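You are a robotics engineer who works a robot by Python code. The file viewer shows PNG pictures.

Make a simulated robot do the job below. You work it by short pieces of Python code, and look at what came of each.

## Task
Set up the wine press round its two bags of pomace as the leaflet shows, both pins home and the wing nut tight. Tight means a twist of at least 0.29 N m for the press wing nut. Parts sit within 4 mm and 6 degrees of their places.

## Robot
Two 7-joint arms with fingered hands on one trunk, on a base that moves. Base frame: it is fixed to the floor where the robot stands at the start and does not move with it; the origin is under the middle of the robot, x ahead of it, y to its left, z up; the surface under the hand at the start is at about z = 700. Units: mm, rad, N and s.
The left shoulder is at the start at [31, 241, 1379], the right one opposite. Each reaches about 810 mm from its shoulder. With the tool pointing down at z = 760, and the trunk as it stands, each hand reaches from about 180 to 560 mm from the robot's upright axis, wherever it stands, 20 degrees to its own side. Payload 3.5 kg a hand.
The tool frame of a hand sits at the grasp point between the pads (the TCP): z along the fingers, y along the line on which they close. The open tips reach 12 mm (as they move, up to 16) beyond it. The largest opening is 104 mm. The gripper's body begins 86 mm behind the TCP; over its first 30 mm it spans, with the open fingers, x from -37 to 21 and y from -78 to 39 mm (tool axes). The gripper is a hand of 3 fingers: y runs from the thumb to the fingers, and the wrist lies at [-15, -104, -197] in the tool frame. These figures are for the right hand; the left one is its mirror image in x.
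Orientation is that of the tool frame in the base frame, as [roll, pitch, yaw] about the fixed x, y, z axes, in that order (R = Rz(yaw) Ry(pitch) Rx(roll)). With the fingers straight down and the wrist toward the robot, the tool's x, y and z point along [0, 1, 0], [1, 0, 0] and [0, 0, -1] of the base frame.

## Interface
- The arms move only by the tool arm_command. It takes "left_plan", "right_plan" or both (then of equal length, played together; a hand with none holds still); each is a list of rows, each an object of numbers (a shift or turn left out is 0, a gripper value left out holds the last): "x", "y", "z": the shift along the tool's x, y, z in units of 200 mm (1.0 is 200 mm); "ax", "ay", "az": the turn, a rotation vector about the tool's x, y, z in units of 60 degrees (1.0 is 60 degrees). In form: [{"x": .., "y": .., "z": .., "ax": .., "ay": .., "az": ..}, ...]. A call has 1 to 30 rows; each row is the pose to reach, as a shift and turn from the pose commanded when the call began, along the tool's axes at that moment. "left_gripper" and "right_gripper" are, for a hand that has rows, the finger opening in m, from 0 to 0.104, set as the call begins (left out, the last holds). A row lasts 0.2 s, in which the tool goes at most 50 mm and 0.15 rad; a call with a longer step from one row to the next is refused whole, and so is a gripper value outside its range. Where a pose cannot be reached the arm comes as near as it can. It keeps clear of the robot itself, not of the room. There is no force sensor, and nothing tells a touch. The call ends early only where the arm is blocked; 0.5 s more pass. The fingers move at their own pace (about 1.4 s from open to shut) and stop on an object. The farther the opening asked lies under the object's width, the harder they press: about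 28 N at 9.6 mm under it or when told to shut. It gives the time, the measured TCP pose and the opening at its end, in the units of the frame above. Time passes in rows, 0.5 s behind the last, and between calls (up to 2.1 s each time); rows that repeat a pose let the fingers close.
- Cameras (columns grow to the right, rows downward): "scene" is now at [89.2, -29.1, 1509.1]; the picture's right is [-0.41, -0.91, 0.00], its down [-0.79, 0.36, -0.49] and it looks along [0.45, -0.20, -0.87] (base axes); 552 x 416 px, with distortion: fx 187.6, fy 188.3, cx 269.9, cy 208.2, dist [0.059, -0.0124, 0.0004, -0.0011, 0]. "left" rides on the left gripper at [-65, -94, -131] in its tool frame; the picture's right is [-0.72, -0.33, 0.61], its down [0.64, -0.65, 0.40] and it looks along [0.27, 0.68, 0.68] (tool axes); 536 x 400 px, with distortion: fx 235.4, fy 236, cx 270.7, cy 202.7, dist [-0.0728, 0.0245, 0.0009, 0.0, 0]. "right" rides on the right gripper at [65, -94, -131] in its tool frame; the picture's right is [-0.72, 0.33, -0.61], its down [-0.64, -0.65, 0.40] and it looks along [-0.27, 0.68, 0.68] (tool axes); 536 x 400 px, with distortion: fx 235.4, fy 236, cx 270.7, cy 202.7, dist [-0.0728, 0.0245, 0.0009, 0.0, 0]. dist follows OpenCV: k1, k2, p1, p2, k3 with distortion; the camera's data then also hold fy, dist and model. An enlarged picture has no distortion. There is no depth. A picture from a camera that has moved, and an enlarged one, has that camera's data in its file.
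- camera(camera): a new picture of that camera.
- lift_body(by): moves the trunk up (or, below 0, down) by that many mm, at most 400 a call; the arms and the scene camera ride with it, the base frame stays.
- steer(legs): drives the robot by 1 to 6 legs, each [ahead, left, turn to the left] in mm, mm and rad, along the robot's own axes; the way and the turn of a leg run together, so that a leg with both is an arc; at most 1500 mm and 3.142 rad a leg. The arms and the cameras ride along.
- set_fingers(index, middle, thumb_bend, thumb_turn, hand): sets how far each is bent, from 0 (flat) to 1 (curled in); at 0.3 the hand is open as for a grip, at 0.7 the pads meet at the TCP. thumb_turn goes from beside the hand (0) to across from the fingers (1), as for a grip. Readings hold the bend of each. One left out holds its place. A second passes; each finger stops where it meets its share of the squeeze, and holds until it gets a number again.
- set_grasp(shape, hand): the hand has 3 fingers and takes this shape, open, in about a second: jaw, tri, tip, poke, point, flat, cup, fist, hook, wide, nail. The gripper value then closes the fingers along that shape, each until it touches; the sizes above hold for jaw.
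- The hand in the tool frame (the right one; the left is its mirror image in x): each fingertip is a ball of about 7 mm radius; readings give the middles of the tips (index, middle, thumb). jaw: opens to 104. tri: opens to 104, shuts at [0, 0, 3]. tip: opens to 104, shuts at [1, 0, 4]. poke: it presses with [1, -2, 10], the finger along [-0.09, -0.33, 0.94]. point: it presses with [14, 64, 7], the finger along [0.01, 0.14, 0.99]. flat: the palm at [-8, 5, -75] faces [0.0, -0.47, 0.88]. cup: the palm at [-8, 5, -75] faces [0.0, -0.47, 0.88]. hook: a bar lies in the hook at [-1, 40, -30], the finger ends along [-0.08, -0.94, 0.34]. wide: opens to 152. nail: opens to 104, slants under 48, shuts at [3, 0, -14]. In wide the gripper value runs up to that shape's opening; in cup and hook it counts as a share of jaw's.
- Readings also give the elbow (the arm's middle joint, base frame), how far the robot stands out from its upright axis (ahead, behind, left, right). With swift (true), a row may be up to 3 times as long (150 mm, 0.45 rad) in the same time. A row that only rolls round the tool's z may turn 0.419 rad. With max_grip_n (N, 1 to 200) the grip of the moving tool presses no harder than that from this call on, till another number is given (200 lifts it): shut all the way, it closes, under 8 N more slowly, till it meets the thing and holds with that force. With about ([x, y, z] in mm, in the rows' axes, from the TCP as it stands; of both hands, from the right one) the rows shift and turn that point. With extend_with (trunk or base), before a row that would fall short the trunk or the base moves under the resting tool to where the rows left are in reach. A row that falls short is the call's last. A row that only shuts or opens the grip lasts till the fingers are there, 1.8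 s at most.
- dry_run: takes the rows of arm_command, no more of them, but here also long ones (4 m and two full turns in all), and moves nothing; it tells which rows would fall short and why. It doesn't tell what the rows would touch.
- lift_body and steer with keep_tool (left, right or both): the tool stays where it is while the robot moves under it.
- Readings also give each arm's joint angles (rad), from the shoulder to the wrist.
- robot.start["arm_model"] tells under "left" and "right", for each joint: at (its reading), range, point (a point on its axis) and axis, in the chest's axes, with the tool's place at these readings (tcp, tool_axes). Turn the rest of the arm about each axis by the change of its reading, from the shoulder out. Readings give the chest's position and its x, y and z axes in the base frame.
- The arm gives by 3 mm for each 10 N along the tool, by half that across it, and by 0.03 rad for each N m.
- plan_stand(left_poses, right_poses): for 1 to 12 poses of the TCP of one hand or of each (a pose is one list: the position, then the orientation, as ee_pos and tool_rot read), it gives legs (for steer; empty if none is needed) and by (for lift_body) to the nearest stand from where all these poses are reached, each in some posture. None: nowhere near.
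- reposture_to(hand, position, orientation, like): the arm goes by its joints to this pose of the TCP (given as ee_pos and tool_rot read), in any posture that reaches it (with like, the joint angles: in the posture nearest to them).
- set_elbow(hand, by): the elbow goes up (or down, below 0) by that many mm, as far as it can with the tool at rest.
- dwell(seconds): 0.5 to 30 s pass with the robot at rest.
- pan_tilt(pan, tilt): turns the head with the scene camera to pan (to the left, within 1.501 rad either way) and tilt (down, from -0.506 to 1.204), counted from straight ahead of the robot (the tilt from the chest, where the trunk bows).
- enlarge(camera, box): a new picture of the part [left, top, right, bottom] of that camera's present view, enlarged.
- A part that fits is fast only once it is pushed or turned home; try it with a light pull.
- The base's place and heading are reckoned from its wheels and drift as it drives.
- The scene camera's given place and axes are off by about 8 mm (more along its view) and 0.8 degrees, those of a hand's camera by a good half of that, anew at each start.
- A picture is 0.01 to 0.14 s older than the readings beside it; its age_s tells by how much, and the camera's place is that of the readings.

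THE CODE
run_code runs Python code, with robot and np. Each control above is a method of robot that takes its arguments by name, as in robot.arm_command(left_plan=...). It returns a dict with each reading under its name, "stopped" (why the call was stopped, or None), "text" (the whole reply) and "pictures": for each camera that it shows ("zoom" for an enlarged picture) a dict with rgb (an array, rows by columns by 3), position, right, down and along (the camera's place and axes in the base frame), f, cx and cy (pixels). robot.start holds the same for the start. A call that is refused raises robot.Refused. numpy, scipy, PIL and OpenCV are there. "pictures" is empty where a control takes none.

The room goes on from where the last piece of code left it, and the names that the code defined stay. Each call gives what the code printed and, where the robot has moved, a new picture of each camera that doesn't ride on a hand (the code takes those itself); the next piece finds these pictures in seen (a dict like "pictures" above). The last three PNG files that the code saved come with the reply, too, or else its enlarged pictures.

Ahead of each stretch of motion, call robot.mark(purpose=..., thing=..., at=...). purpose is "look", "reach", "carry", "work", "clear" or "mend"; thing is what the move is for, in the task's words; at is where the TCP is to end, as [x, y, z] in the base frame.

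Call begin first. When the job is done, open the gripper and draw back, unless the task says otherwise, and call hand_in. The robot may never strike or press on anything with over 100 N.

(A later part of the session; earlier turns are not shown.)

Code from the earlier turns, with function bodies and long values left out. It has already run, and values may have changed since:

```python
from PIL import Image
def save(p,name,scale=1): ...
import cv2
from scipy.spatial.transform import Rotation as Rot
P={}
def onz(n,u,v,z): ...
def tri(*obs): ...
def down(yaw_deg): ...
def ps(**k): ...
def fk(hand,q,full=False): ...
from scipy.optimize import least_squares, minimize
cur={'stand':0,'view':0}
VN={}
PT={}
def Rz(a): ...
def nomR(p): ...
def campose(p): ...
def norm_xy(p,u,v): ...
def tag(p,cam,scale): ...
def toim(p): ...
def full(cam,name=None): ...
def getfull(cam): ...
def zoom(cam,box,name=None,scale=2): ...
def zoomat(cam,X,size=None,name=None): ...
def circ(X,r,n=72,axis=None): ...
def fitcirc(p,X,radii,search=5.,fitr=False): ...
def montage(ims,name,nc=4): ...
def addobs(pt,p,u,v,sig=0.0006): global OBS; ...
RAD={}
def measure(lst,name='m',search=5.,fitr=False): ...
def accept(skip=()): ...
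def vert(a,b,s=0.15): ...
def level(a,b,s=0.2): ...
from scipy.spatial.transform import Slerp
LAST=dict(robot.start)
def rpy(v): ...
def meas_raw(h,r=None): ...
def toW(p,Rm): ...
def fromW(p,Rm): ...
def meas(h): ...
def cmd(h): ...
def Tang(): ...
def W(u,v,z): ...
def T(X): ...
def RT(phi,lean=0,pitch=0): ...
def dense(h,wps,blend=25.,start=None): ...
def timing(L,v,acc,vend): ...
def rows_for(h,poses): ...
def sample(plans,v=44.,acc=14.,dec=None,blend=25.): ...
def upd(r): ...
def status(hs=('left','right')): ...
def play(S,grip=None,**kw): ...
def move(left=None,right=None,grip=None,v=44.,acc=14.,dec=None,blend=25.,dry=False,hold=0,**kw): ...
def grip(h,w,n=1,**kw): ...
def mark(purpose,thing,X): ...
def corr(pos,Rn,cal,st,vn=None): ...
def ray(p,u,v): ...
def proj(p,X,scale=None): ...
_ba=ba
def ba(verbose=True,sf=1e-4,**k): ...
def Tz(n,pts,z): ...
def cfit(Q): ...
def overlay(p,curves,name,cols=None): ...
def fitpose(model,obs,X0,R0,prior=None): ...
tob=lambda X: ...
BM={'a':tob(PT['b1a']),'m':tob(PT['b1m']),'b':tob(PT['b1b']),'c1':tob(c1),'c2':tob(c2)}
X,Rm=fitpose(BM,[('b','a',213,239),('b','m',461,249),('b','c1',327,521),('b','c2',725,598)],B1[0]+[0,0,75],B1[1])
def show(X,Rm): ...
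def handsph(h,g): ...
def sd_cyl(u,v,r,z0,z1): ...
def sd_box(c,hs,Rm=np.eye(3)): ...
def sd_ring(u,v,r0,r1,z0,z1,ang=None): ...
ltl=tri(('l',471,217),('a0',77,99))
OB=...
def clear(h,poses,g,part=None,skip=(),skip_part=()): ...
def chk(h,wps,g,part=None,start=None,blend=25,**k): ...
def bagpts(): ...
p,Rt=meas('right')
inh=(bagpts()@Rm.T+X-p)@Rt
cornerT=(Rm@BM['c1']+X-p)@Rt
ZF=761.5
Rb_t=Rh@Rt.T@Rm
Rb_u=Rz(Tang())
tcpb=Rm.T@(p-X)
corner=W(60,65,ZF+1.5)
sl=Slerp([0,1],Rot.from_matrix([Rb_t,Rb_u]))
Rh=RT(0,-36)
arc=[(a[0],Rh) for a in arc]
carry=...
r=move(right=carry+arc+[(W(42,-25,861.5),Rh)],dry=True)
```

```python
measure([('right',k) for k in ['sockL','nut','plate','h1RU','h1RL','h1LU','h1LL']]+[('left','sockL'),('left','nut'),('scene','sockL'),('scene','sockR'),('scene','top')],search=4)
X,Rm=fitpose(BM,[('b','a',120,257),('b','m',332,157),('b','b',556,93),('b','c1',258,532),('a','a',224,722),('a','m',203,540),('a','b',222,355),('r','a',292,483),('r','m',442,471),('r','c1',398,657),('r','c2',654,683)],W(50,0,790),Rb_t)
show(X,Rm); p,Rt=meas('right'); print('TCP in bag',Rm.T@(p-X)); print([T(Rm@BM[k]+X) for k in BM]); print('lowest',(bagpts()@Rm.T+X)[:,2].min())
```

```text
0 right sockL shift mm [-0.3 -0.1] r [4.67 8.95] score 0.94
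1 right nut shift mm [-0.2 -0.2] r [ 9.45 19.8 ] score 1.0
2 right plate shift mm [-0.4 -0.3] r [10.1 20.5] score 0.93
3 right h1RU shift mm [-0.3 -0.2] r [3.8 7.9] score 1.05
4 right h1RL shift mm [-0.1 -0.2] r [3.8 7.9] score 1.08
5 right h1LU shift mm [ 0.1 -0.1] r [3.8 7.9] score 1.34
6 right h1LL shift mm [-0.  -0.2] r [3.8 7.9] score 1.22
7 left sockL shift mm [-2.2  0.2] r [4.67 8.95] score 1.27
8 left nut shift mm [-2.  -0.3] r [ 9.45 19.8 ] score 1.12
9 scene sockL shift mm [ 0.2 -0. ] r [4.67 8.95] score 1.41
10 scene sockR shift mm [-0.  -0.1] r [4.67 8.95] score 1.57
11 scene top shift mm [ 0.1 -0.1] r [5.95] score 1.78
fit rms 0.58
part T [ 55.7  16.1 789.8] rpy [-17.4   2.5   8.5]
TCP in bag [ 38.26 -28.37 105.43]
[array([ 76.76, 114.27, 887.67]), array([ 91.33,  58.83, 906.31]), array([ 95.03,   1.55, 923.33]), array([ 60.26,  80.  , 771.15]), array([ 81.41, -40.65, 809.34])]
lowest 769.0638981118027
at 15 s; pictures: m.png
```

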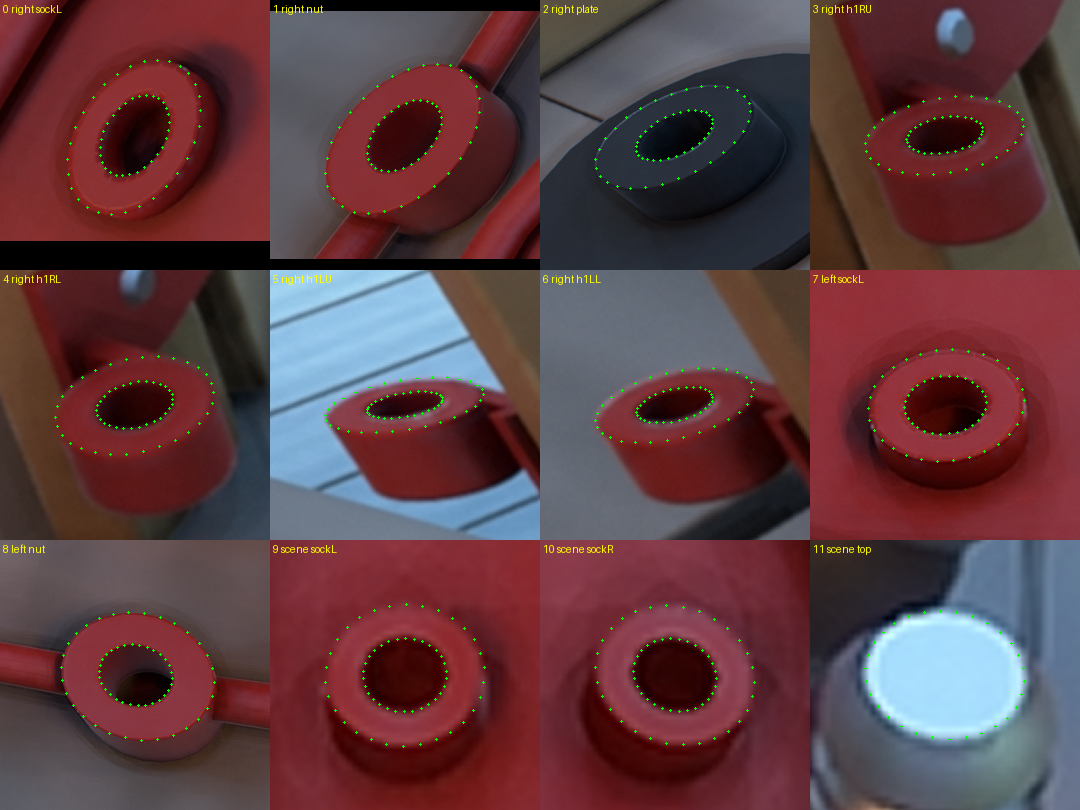

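```python
accept(); 
def ba(verbose=True,sf=1e-4,svr=0.0018,svt=0.5): _ba(verbose,sf,svr,svt)
ba(['sockL','sockR','nut'])
for v in VN: print(v,np.degrees(VN[v][:3]),VN[v][3:])
X,Rm=fitpose(BM,[('b','a',120,257),('b','m',332,157),('b','b',556,93),('b','c1',258,532),('a','a',224,722),('a','m',203,540),('a','b',222,355),('r','a',292,483),('r','m',442,471),('r','c1',398,657),('r','c2',654,683)],W(50,0,790),Rb_t)
show(X,Rm); p,Rt=meas('right'); tcpb=Rm.T@(p-X); print(tcpb)
ZF=PT['sockL'][2]-8
sl=Slerp([0,1],Rot.from_matrix([Rm,Rz(Tang()+np.radians(4))])); corner=W(58,66,ZF+1.5)
arc=[(corner+sl(t).as_matrix()@(tcpb-BM['c1']),Rh) for t in np.linspace(0,1,7)]
print([T(a[0]).round(1).tolist() for a in arc]); clear('right',arc,46)
move(right=arc,v=10,acc=4,dec=2,blend=3)
full('right','r'); zoom('left',[370,30,536,180],'a'); zoomat('scene',W(50,0,840),300,'b')
```

```text
rms 0.31 cost 14.1 worst []
scene [ 0.2  -0.15 -0.26] [1.96 0.99 0.6 ] f% -0.0 sd [0.09 0.11 0.14] [1.32 1.42 1.69] 0.01
left [ 0.31  0.36 -0.4 ] [-3.03  0.18  3.69] f% -0.0 sd [0.12 0.09 0.12] [1.18 1.2  1.08] 0.01
right [-0.04 -0.04  0.32] [-0.47 -0.97  1.35] f% 0.0 sd [0.1  0.11 0.12] [0.72 0.94 1.16] 0.01
spindle [ 411.23 -258.88  993.33] ang -19.93
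sockL [  0.02 104.05 769.96] [0.67 0.65 2.03]
sockR [   0.02 -103.97  769.99] [0.59 0.53 2.04]
nut [ 17.56 193.93 731.93] [0.81 0.88 2.14]
('left', 0) [-0.01 -0.03 -0.02] [-0.39 -0.04 -0.09]
('right', 0) [-0.02  0.02  0.02] [0.01 0.05 0.04]
('scene', 0) [ 0.01 -0.   -0.  ] [ 0.05 -0.02  0.02]
('left', 1) [ 0.04 -0.03 -0.01] [0.08 0.07 0.4 ]
('right', 1) [ 0.02 -0.06  0.01] [-0.31 -0.09 -0.09]
('scene', 1) [ 0.    0.   -0.01] [-0.01  0.01  0.01]
('left', 5) [ 0.    0.1  -0.01] [ 0.21 -0.03 -0.23]
('right', 2) [-0.    0.03  0.  ] [0.25 0.   0.08]
('right', 5) [-0.    0.   -0.01] [ 0.04  0.01 -0.01]
('scene', 5) [-0.   -0.01  0.  ] [-0.02  0.02 -0.02]
fit rms 0.46
part T [ 55.6  15.9 790.2] rpy [-17.4   2.1   8.5]
[ 38.85 -27.9  104.86]
[[94.9, 13.1, 888.9], [94.1, 6.2, 886.1], [93.1, -0.4, 882.9], [92.1, -6.9, 879.3], [91.0, -13.2, 875.5], [89.8, -19.2, 871.3], [88.5, -25.1, 866.8]]
clear (mm, step of 7, sphere): {('hand', 'spindle'): (23.0, 2, 20)}
EXTRA {"right joints allow a turn about the tool's z of": [2.094, 0.0]}
t 16.8 rows 9
right T [ 88.9 -26.3 868.2] err [ 0.3 -1.2  1.4] [ 0.04 -0.21 -0.28] grip 38.7 q [ 0.26  0.76 -0.67  1.26  1.04 -0.24  0.64] elbow T [-229. -270. 1159.]
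at 17 s; pictures: scene, r.png, a.png, b.png
```

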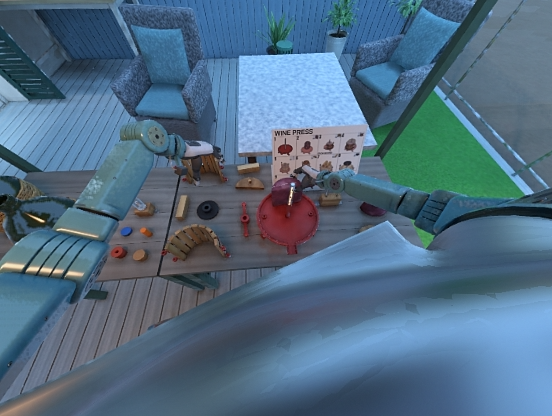

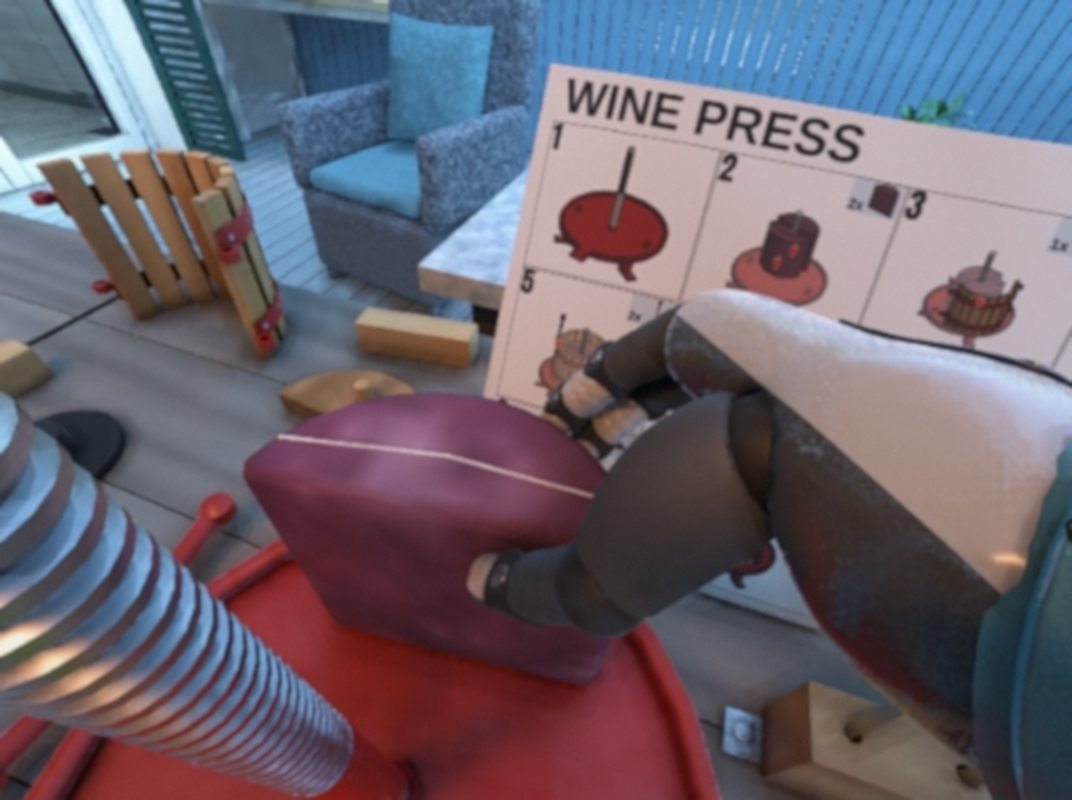

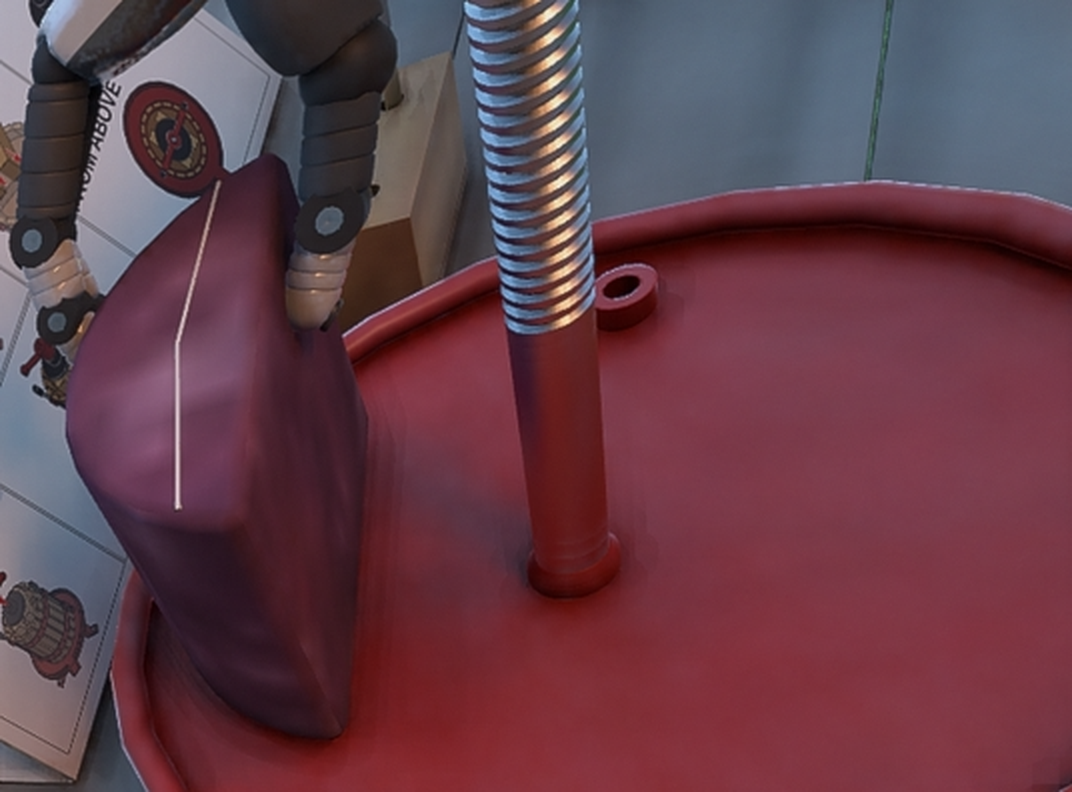

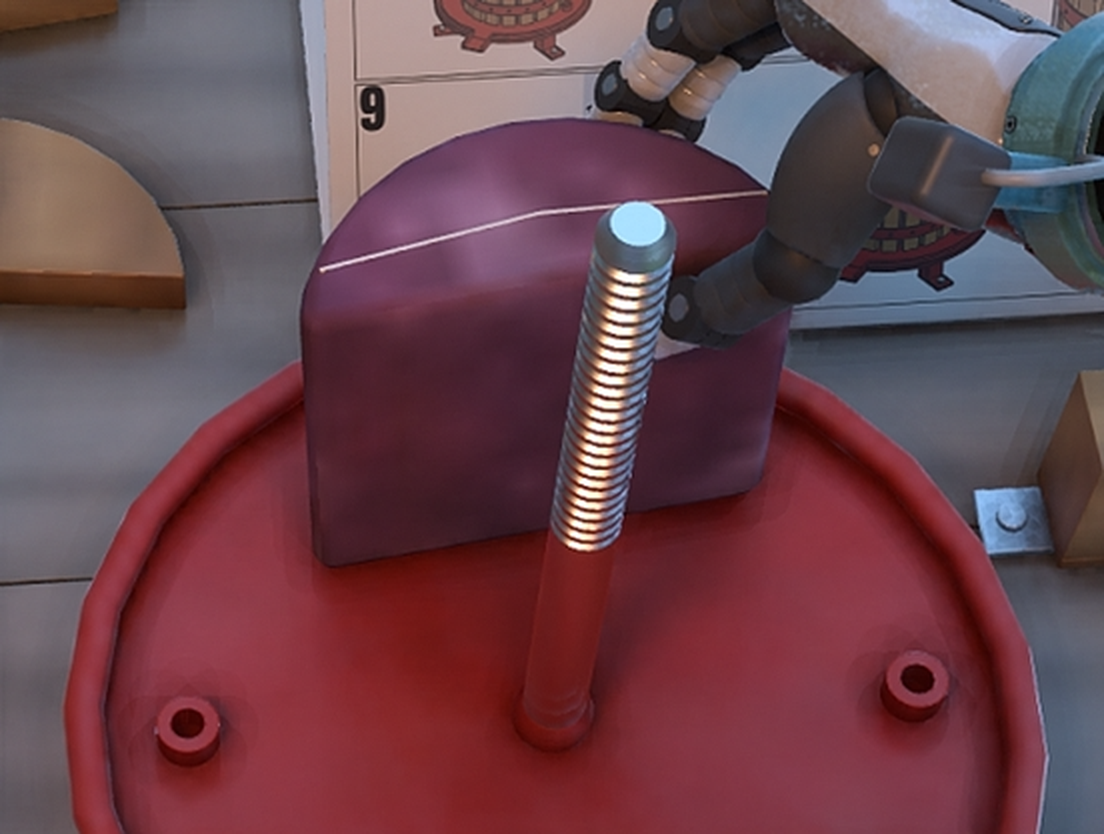

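```python
def reg(cam,names,search=3.5,show_=False,minscore=0.85,svr=0.002,svt=0.6):
    ob=[];ims=[]
    VN.pop((cam,cur['view']),None)
    for k in names:
        p=zoomat(cam,PT[k])
        if p is None: continue
        c,rr,sc,im,d=fitcirc(p,PT[k],RAD[k],search); ims.append(im)
        if sc>minscore: ob.append((k,p,c,d))
        else: print('  weak',cam,k,round(sc,2))
    if not ob: print('no landmarks',cam); return
    p=ob[0][1]; key=(cam,cur['view'])
    def res(x):
        VN[key]=x; r=[]
        for k,p,c,d in ob: r+=list((proj(p,PT[k])[0]-c)/p['scale']/p['f']/0.0004)
        return np.r_[r,x/np.r_[[svr]*3,[svt]*3]]
    s=least_squares(res,np.zeros(6),x_scale=np.r_[[svr]*3,[svt]*3],loss='soft_l1',f_scale=3); VN[key]=s.x
    print('reg',cam,[(k,d.round(1).tolist()) for k,p,c,d in ob],'res',np.abs(s.fun[:-6]).max().round(1))
    if show_: montage(ims,'m')
    return ob
reg('left',['sockL','sockR','nut','plate']);reg('scene',['sockL','sockR','top','nut']);reg('right',['h1LU','h1LL','h1RL'])
X,Rm=fitpose(BM,[('b','a',321,270),('b','m',541,213),('b','c1',328,566),('b','c2',757,489),('a','a',178,508),('a','m',178,343),('a','b',218,182),('r','a',279,437),('r','m',449,456),('r','c1',338,621),('r','c2',586,683)],W(50,0,762),Rz(Tang()))
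show(X,Rm); p,Rt=meas('right'); print('TCP in bag',Rm.T@(p-X)); print([T(Rm@BM[k]+X) for k in BM])
def retarget(h,X,Rm,Xg,Rg):
    """commanded hand pose that takes the held part from (X,Rm) to (Xg,Rg)"""
    pc,Rc=cmd(h); D=Rg@Rm.T; return Xg+D@(pc-X),D@Rc
yaw=Rot.from_matrix(Rz(-Tang())@Rm).as_euler('xyz')[2]
goal=retarget('right',X,Rz(Tang()+yaw),W(0,0,X[2]-0.7),Rz(Tang())); print(T(goal[0])); chk('right',[goal],46)
move(right=[goal],dry=True)
```

```text
reg left [('sockL', [-1.3, 0.1]), ('sockR', [-1.4, 0.6]), ('nut', [-1.3, -0.2]), ('plate', [-1.1, -0.6])] res 0.2
reg scene [('sockL', [0.1, -0.0]), ('sockR', [-0.1, -0.0]), ('top', [0.0, -0.0]), ('nut', [-0.1, -0.0])] res 0.4
reg right [('h1LU', [0.7, -0.1]), ('h1LL', [0.9, -0.2]), ('h1RL', [0.5, -0.2])] res 0.4
fit rms 0.45
part T [ 44.2  -6.  764.9] rpy [-2.4  1.6  6.3]
TCP in bag [ 39.17 -29.36 103.3 ]
[array([ 71.43,  62.5 , 884.31]), array([ 83.46,   3.53, 887.64]), array([ 84.53, -56.32, 889.2 ]), array([ 51.74,  60.34, 763.35]), array([ 67.35, -66.91, 768.57])]
[ 41.95 -23.82 866.12]
clear (mm, step of 13, sphere): {('hand', 'spindle'): (4.5, 12, 0)}
4 rows: every row is in reach
right fingertips at the last pose, as now bent (base frame): [[472.0, -303.0, 867.0], [463.0, -313.0, 857.0], [415.0, -280.0, 864.0]]
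at 17 s; pictures: scene, 155_zoom.png, 156_zoom.png, 157_zoom.png
```

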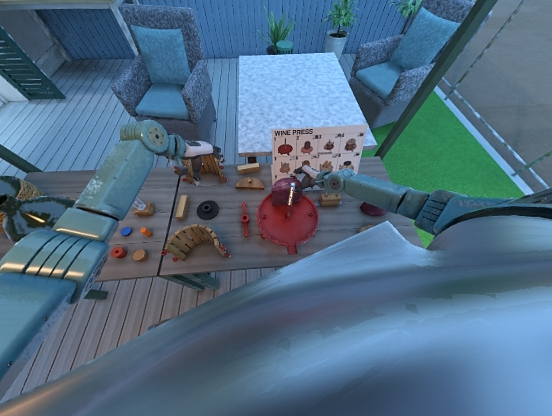

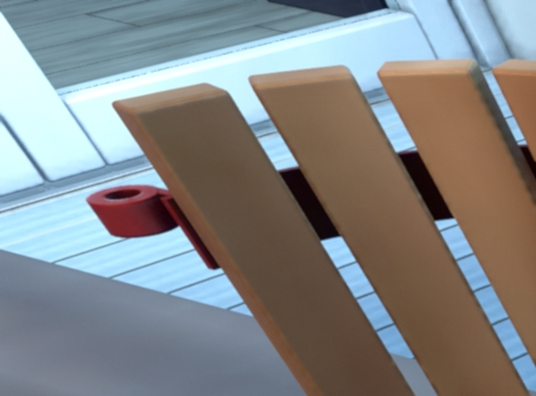

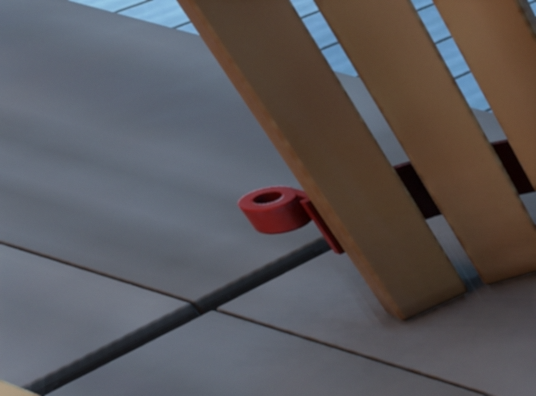

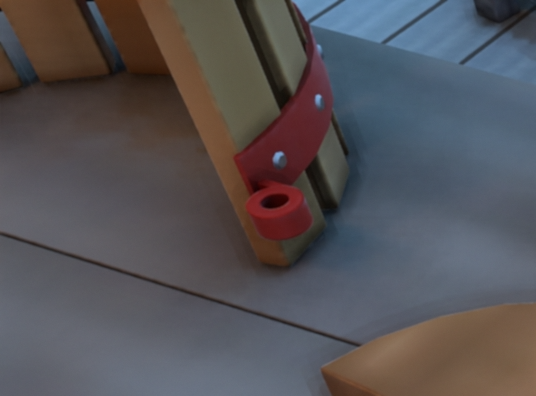

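```python
tcpb=Rm.T@(p-X); e=Rot.from_matrix(Rz(-Tang())@Rm).as_euler('xyz')
D=Rz(Tang())@(Rot.from_euler('xyz',[0,e[1],e[2]]).as_matrix().T)@Rz(-Tang())
goal=(W(0,0,ZF)+Rz(Tang())@tcpb+[0,0,-1.0],D@cmd('right')[1]); print(T(goal[0]))
move(right=[goal],v=16,acc=5,dec=2)
zoom('left',[370,30,536,180],'a'); zoomat('scene',W(20,0,840),260,'b'); zoom('right',[80,150,350,400],'r')
```

```text
[ 39.17 -29.36 864.26]
EXTRA {"right joints allow a turn about the tool's z of": [2.793, -1.396]}
t 18.6 rows 8
right T [ 39.3 -30.1 865.6] err [ 0.1 -0.8  1.3] [ 0.05 -0.02 -0.1 ] grip 38.7 q [-0.09  0.59 -0.27  1.51  0.55 -0.36  0.87] elbow T [-311. -266. 1122.]
at 19 s; pictures: scene, a.png, b.png, r.png
```

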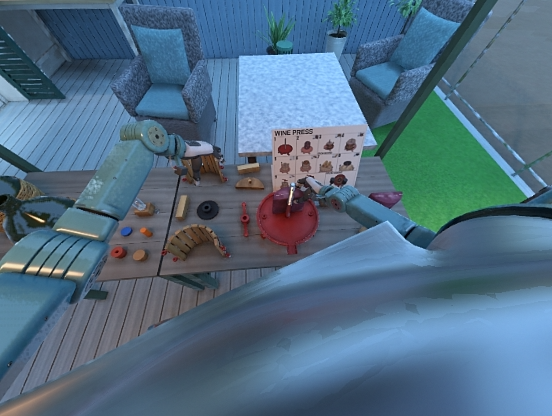

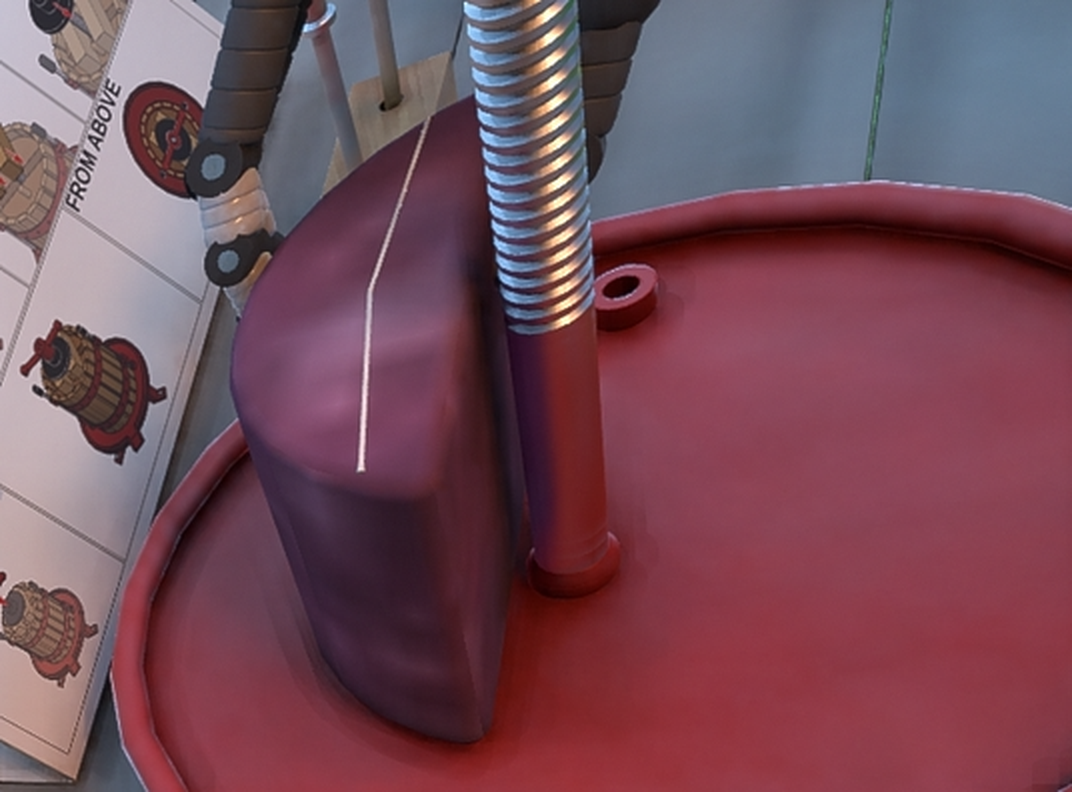

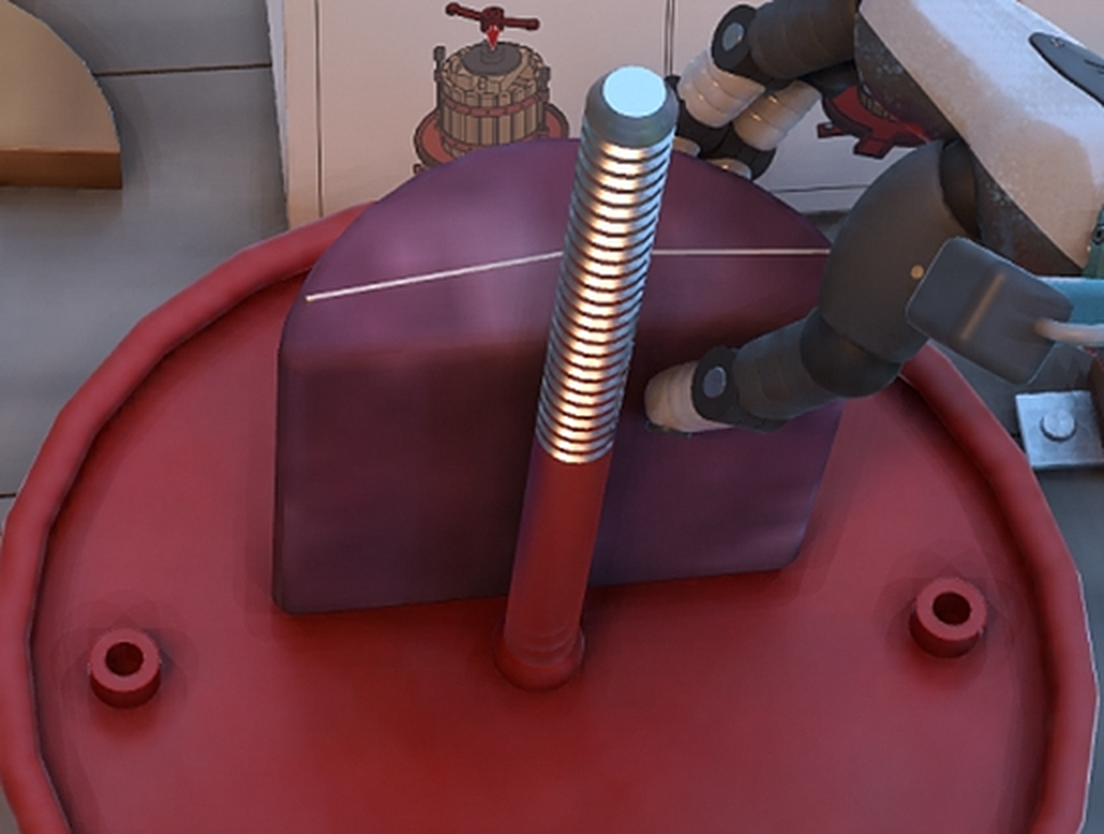

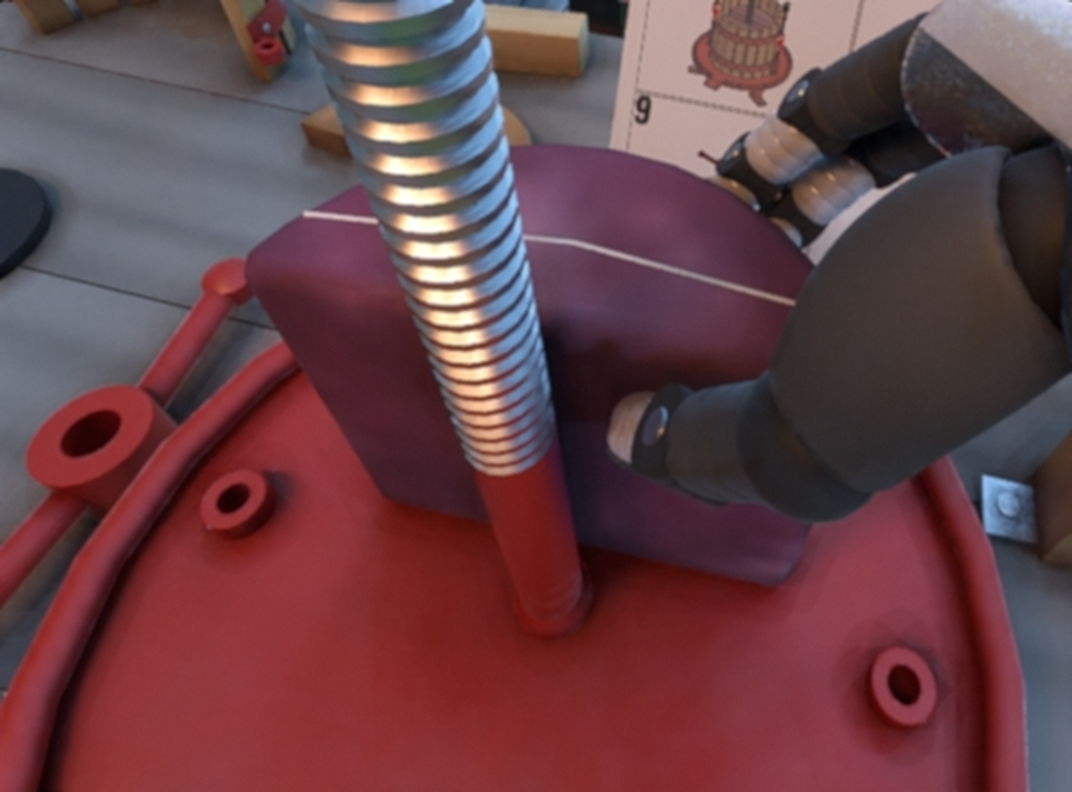

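```python
def quiet(): Image.new('RGB',(8,8)).save('q.png')
reg('left',['sockL','sockR','nut','plate']);reg('scene',['sockL','sockR','top','nut']);ob=reg('right',['sockL','sockR','nut'])
X,Rm=fitpose(BM,[('b','a',307,298),('b','c1',288,612),('b','c2',790,567),('a','a',361,470),('a','m',370,291),('a','b',430,117),('r','a',305,214),('r','m',573,242),('r','c1',386,497),('r','c2',779,584)],W(0,0,762),Rz(Tang()))
show(X,Rm); p,Rt=meas('right'); print('TCP in bag',Rm.T@(p-X)); print([T(Rm@BM[k]+X) for k in BM]); quiet()
```

```text
reg left [('sockL', [-1.3, 0.1]), ('sockR', [-1.4, 0.6]), ('nut', [-1.2, -0.1]), ('plate', [-1.0, -0.6])] res 0.4
reg scene [('sockL', [0.1, -0.0]), ('sockR', [-0.1, -0.1]), ('top', [0.1, 0.1]), ('nut', [-0.2, 0.0])] res 0.3
reg right [('sockL', [-0.2, -1.1]), ('sockR', [-0.5, -1.2]), ('nut', [-0.4, -1.0])] res 0.5
fit rms 0.35
part T [  0.3  -3.4 761.8] rpy [-0.5 -0.3  1.6]
TCP in bag [ 38.76 -28.76 103.38]
[array([ 28.97,  58.63, 884.24]), array([ 36.11,  -1.21, 885.85]), array([ 32.31, -60.96, 885.32]), array([ 13.17,  62.06, 762.75]), array([ 18.32, -66.14, 763.92])]
at 19 s; pictures: q.png
```

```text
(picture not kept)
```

```python
e=Rot.from_matrix(Rz(-Tang())@Rm).as_euler('xyz')
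goal=retarget('right',X,Rz(Tang()+e[2]),W(0,0.3,X[2]-0.4),Rz(Tang())); print(T(goal[0]))
move(right=[goal],v=4,acc=2)
reg('left',['sockL','sockR','nut']);reg('scene',['sockL','sockR','top']);ob=reg('right',['sockL','sockR','nut'])
zoom('left',[370,30,536,180],'a'); zoomat('scene',W(20,0,840),260,'b'); zoom('right',[80,150,350,400],'r')
```

```text
[ 38.1  -26.74 863.86]
EXTRA {"right joints allow a turn about the tool's z of": [2.793, -1.571]}
t 19.9 rows 4
right T [ 37.4 -28.7 863.9] err [-0.7 -2.   0. ] [0.12 0.11 0.1 ] grip 38.5 q [-0.11  0.55 -0.23  1.52  0.5  -0.38  0.89] elbow T [-318. -259. 1115.]
reg left [('sockL', [-1.4, 0.2]), ('sockR', [-1.5, 0.7]), ('nut', [-1.3, -0.1])] res 0.3
reg scene [('sockL', [0.1, -0.1]), ('sockR', [-0.0, -0.1]), ('top', [-0.0, 0.0])] res 0.2
reg right [('sockL', [-0.4, -0.6]), ('sockR', [-1.0, -0.5]), ('nut', [-0.5, -0.6])] res 0.4
at 20 s; pictures: scene, a.png, b.png, r.png
```

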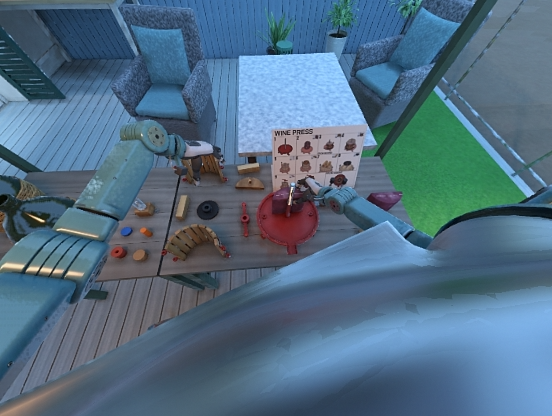

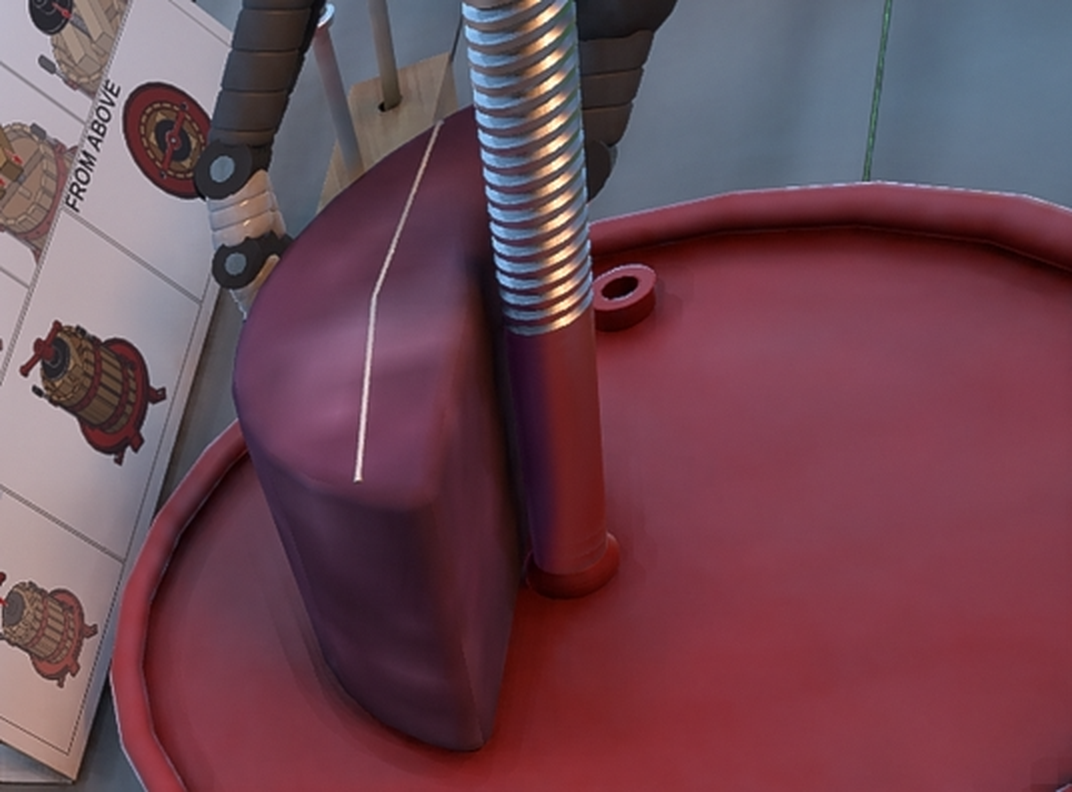

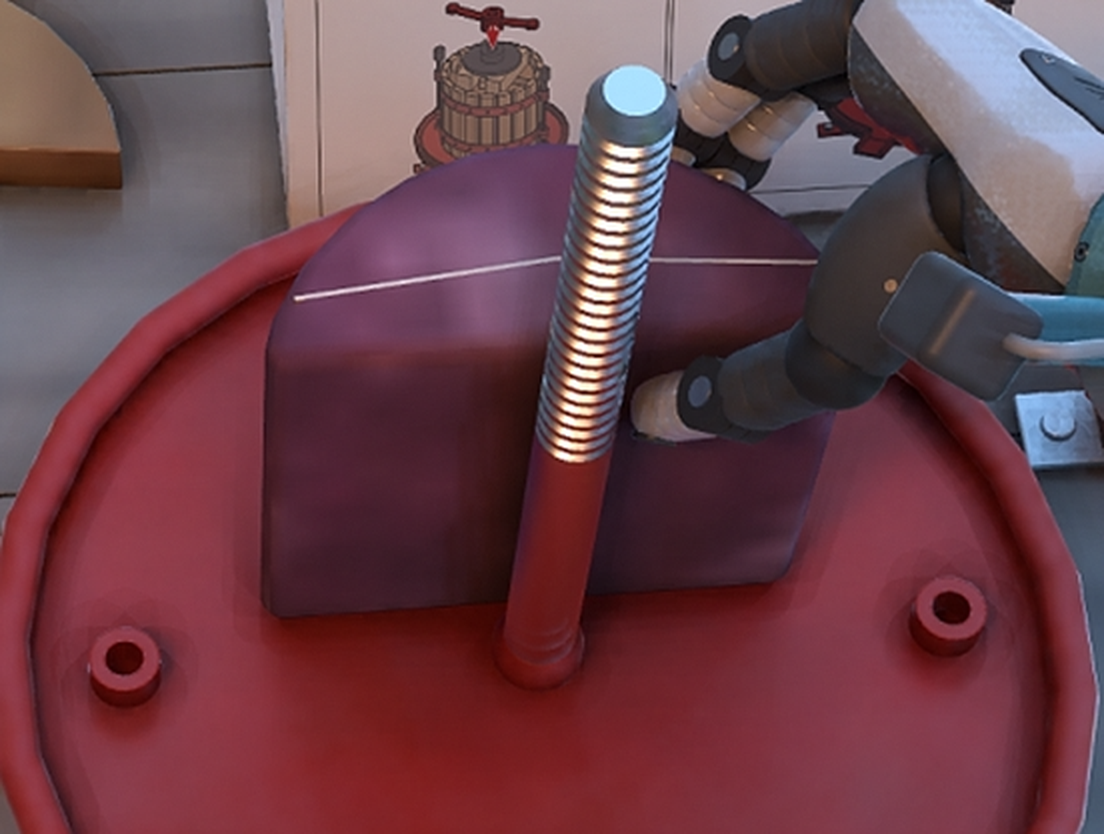

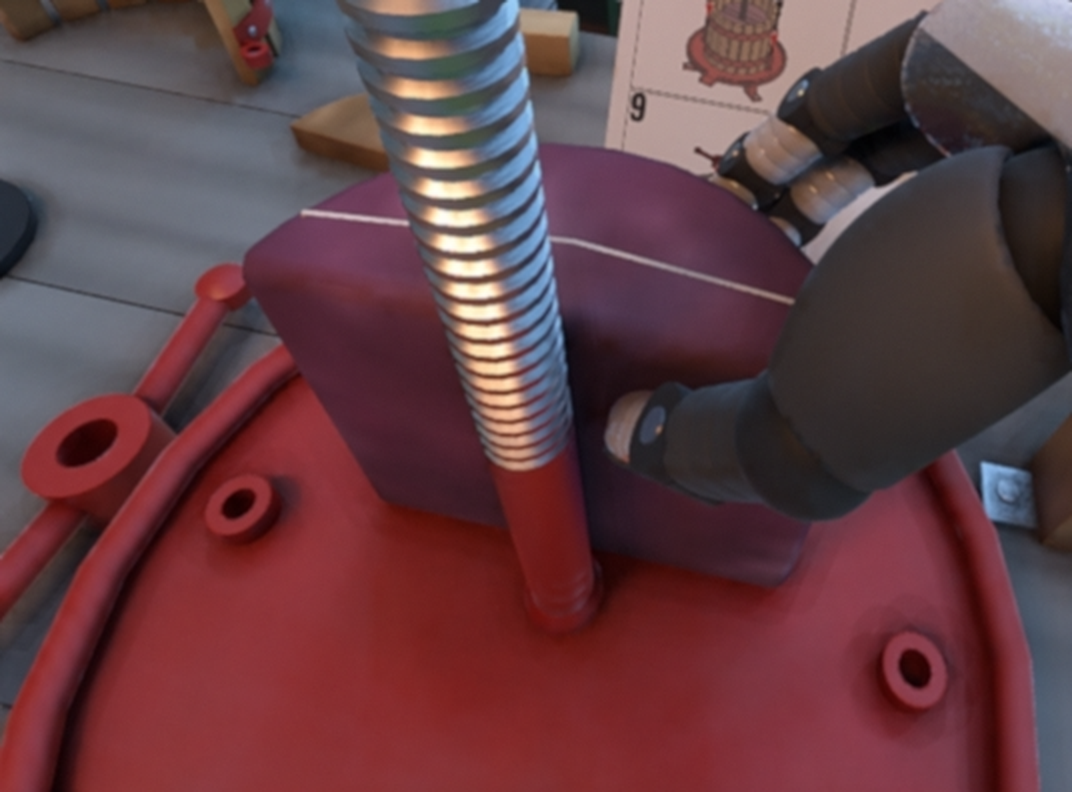

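```python
X,Rm=fitpose(BM,[('b','a',295,298),('b','c1',276,616),('b','c2',781,579),('a','a',358,480),('a','m',374,295),('a','b',439,121),('r','a',302,212),('r','m',570,241),('r','c1',383,498),('r','c2',777,586)],W(0,0,762),Rz(Tang()))
show(X,Rm)
for k in ('b1a','b1m','b1b'): PT[k+'_old']=PT[k]
b2c=(T(PT['b2a'])+T(PT['b2b']))/2; print('bag2 seam',T(PT['b2a']),T(PT['b2m']),T(PT['b2b']))
p0,R0=cmd('right'); R2=RT(0,18)
hov2=(W(25,-425,865),R2)
wps=[(p0-R0[:,2]*45+[0,0,10],R0),(W(20,-130,975),RT(-3,-22)),(W(5,-300,955),RT(0,5)),(W(20,-410,895),R2),hov2]
OB['bagR']=sd_ring(0,0,-73,73,760,885,0)
chk('right',wps,76,skip=('bagR',))
r=move(right=wps+[(W(25,-430,802),R2)],dry=True)
if 'every row is in reach' in r['text']:
    mark('clear','bag of pomace',wps[0][0]); grip('right',76)
    mark('reach','second bag of pomace',hov2[0]); move(right=wps)
    zoom('right',[100,150,400,400],'r'); reg('left',['sockL','sockR','nut']);reg('scene',['sockL','sockR','top']); zoom('left',[370,30,536,180],'a'); zoomat('scene',W(20,0,840),260,'b')
```

```text
fit rms 0.33
part T [ -2.2  -0.  762.2] rpy [-0.6  0.   0.3]
bag2 seam [  38.13 -372.11  824.27] [  32.11 -430.47  825.13] [  38.16 -491.23  824.49]
clear (mm, step of 123, sphere): {('hand', 'spindle'): (1.8, 0, 0)}
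16 rows: every row is in reach
right fingertips at the last pose, as now bent (base frame): [[317.0, -678.0, 797.0], [308.0, -692.0, 802.0], [258.0, -662.0, 799.0]]
EXTRA {"right joints allow a turn about the tool's z of": [2.793, -1.571]}
t 21.2 rows 1
right T [ 37.7 -27.8 863.1] err [-0.4 -1.1 -0.8] [0.18 0.1  0.1 ] grip 76.6 q [-0.1   0.55 -0.23  1.52  0.5  -0.38  0.89] elbow T [-319. -259. 1116.]
EXTRA {"right joints allow a turn about the tool's z of": [2.094, -0.175]}
t 24.4 rows 14
right T [  23.8 -424.5  862.9] err [-1.2  0.5 -2.1] [ 0.24 -0.09  0.15] grip 76.6 q [-0.34  1.05 -0.11  1.24  0.42 -0.41  0.6 ] elbow T [-305. -366. 1226.]
reg left [('sockL', [-1.3, 0.2]), ('sockR', [-1.4, 0.7]), ('nut', [-1.3, -0.1])] res 0.2
reg scene [('sockL', [0.1, -0.1]), ('sockR', [-0.1, -0.0]), ('top', [0.1, 0.1])] res 0.3
at 24 s; pictures: scene, r.png, a.png, b.png
```

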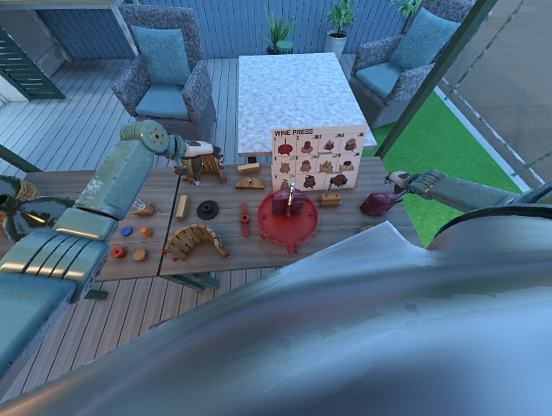

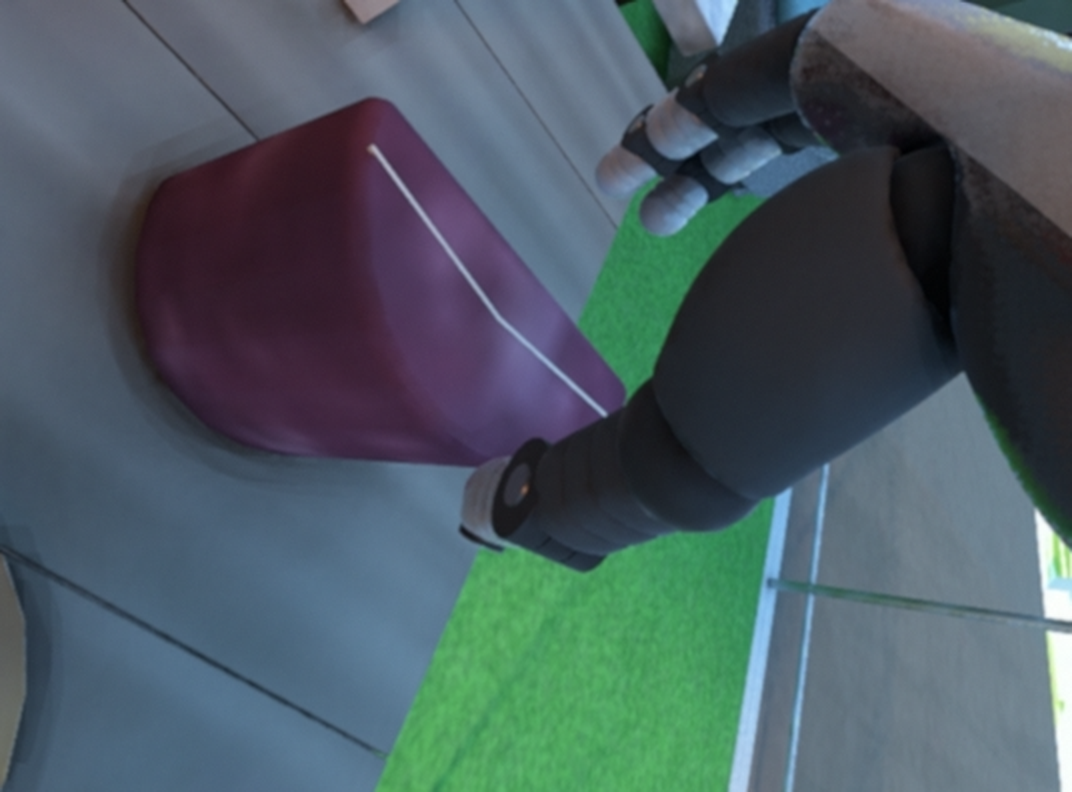

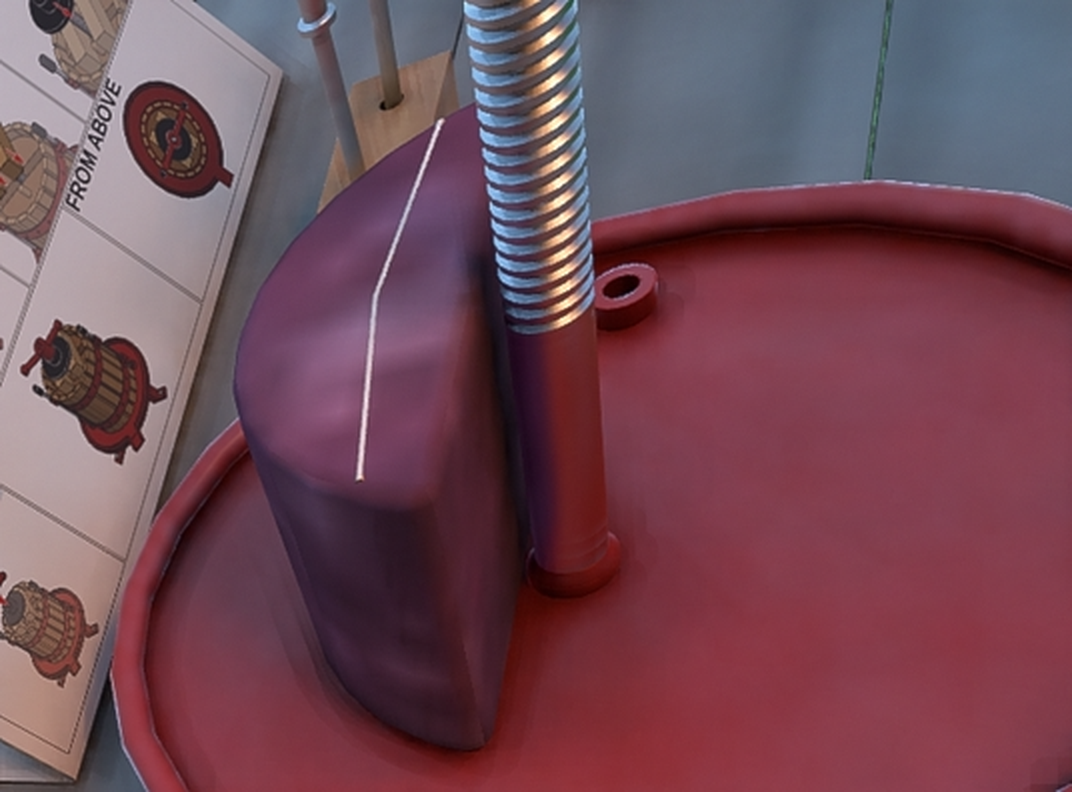

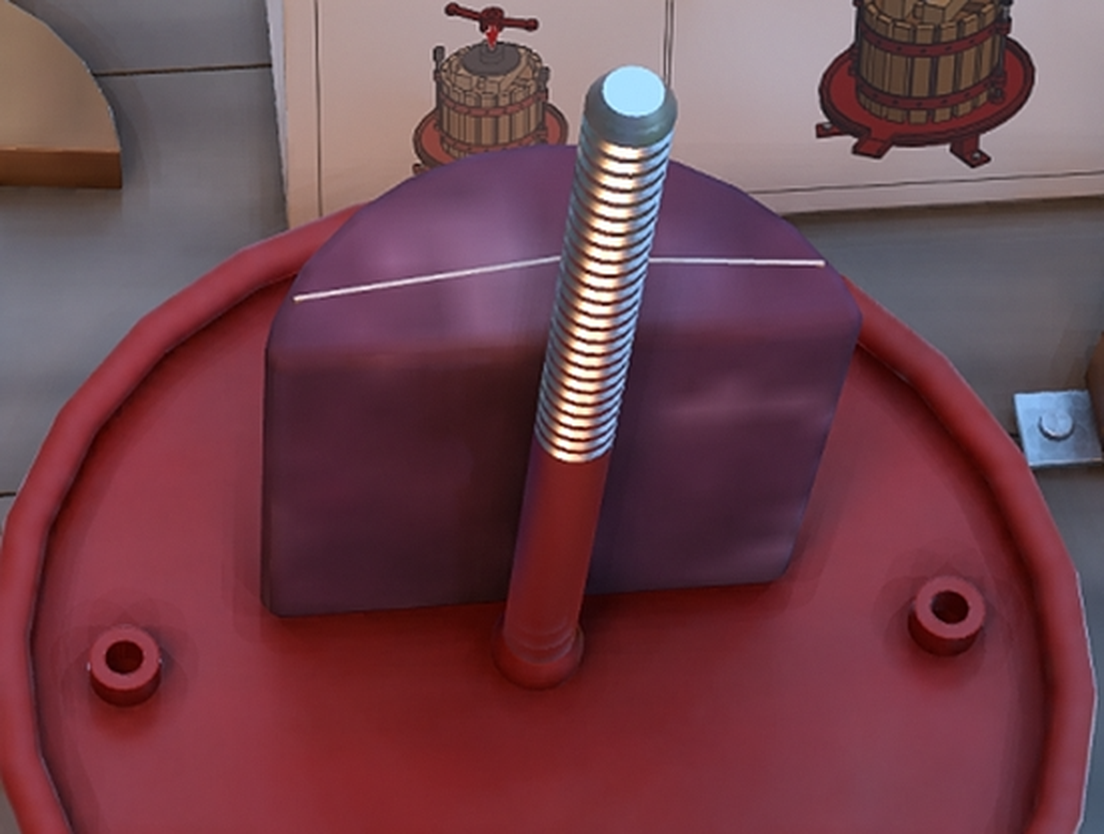

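```python
X,Rm=fitpose(BM,[('b','a',295,298),('b','b',823,263),('b','c1',276,616),('b','c2',781,579),('a','a',360,479),('a','m',376,294),('a','b',441,120)],W(0,0,762),Rz(Tang())); show(X,Rm)
print('bag2',Tz('r',[(372,147),(499,318)],824.7))
LB=np.array([167.5,47.5,702.]); LU=np.array([315.6,47,963.3])-LB; LU/=np.linalg.norm(LU); LR=np.array([0.003,-1,0.])
def leafW(a,b):
    q=LB+np.multiply.outer(a,LR)+np.multiply.outer(b,LU); return q@Rz(Tang()).T+np.r_[PT['top'][:2],0]
def leafrect(cam,a,b,half,name,n=900):
    p=zoomat(cam,leafW(a,b),2.3*half); g=np.linspace(-half,half,n); A,B=np.meshgrid(a+g,b-g)
    uv=proj(p,leafW(A.ravel(),B.ravel()),1).astype(np.float32).reshape(n,n,2)
    Image.fromarray(cv2.remap(p['rgb'],uv[...,0],uv[...,1],cv2.INTER_CUBIC)).save(name+'.png')
leafrect('left',325,52,48,'a'); leafrect('left',262,135,50,'b'); leafrect('left',160,218,45,'c')
```

```text
fit rms 0.25
part T [ -2.1  -0.5 761.5] rpy [-0.5  0.1  0.4]
bag2 [[  36.9  -372.07]
 [  31.11 -431.63]]
at 24 s; pictures: a.png, b.png, c.png
```

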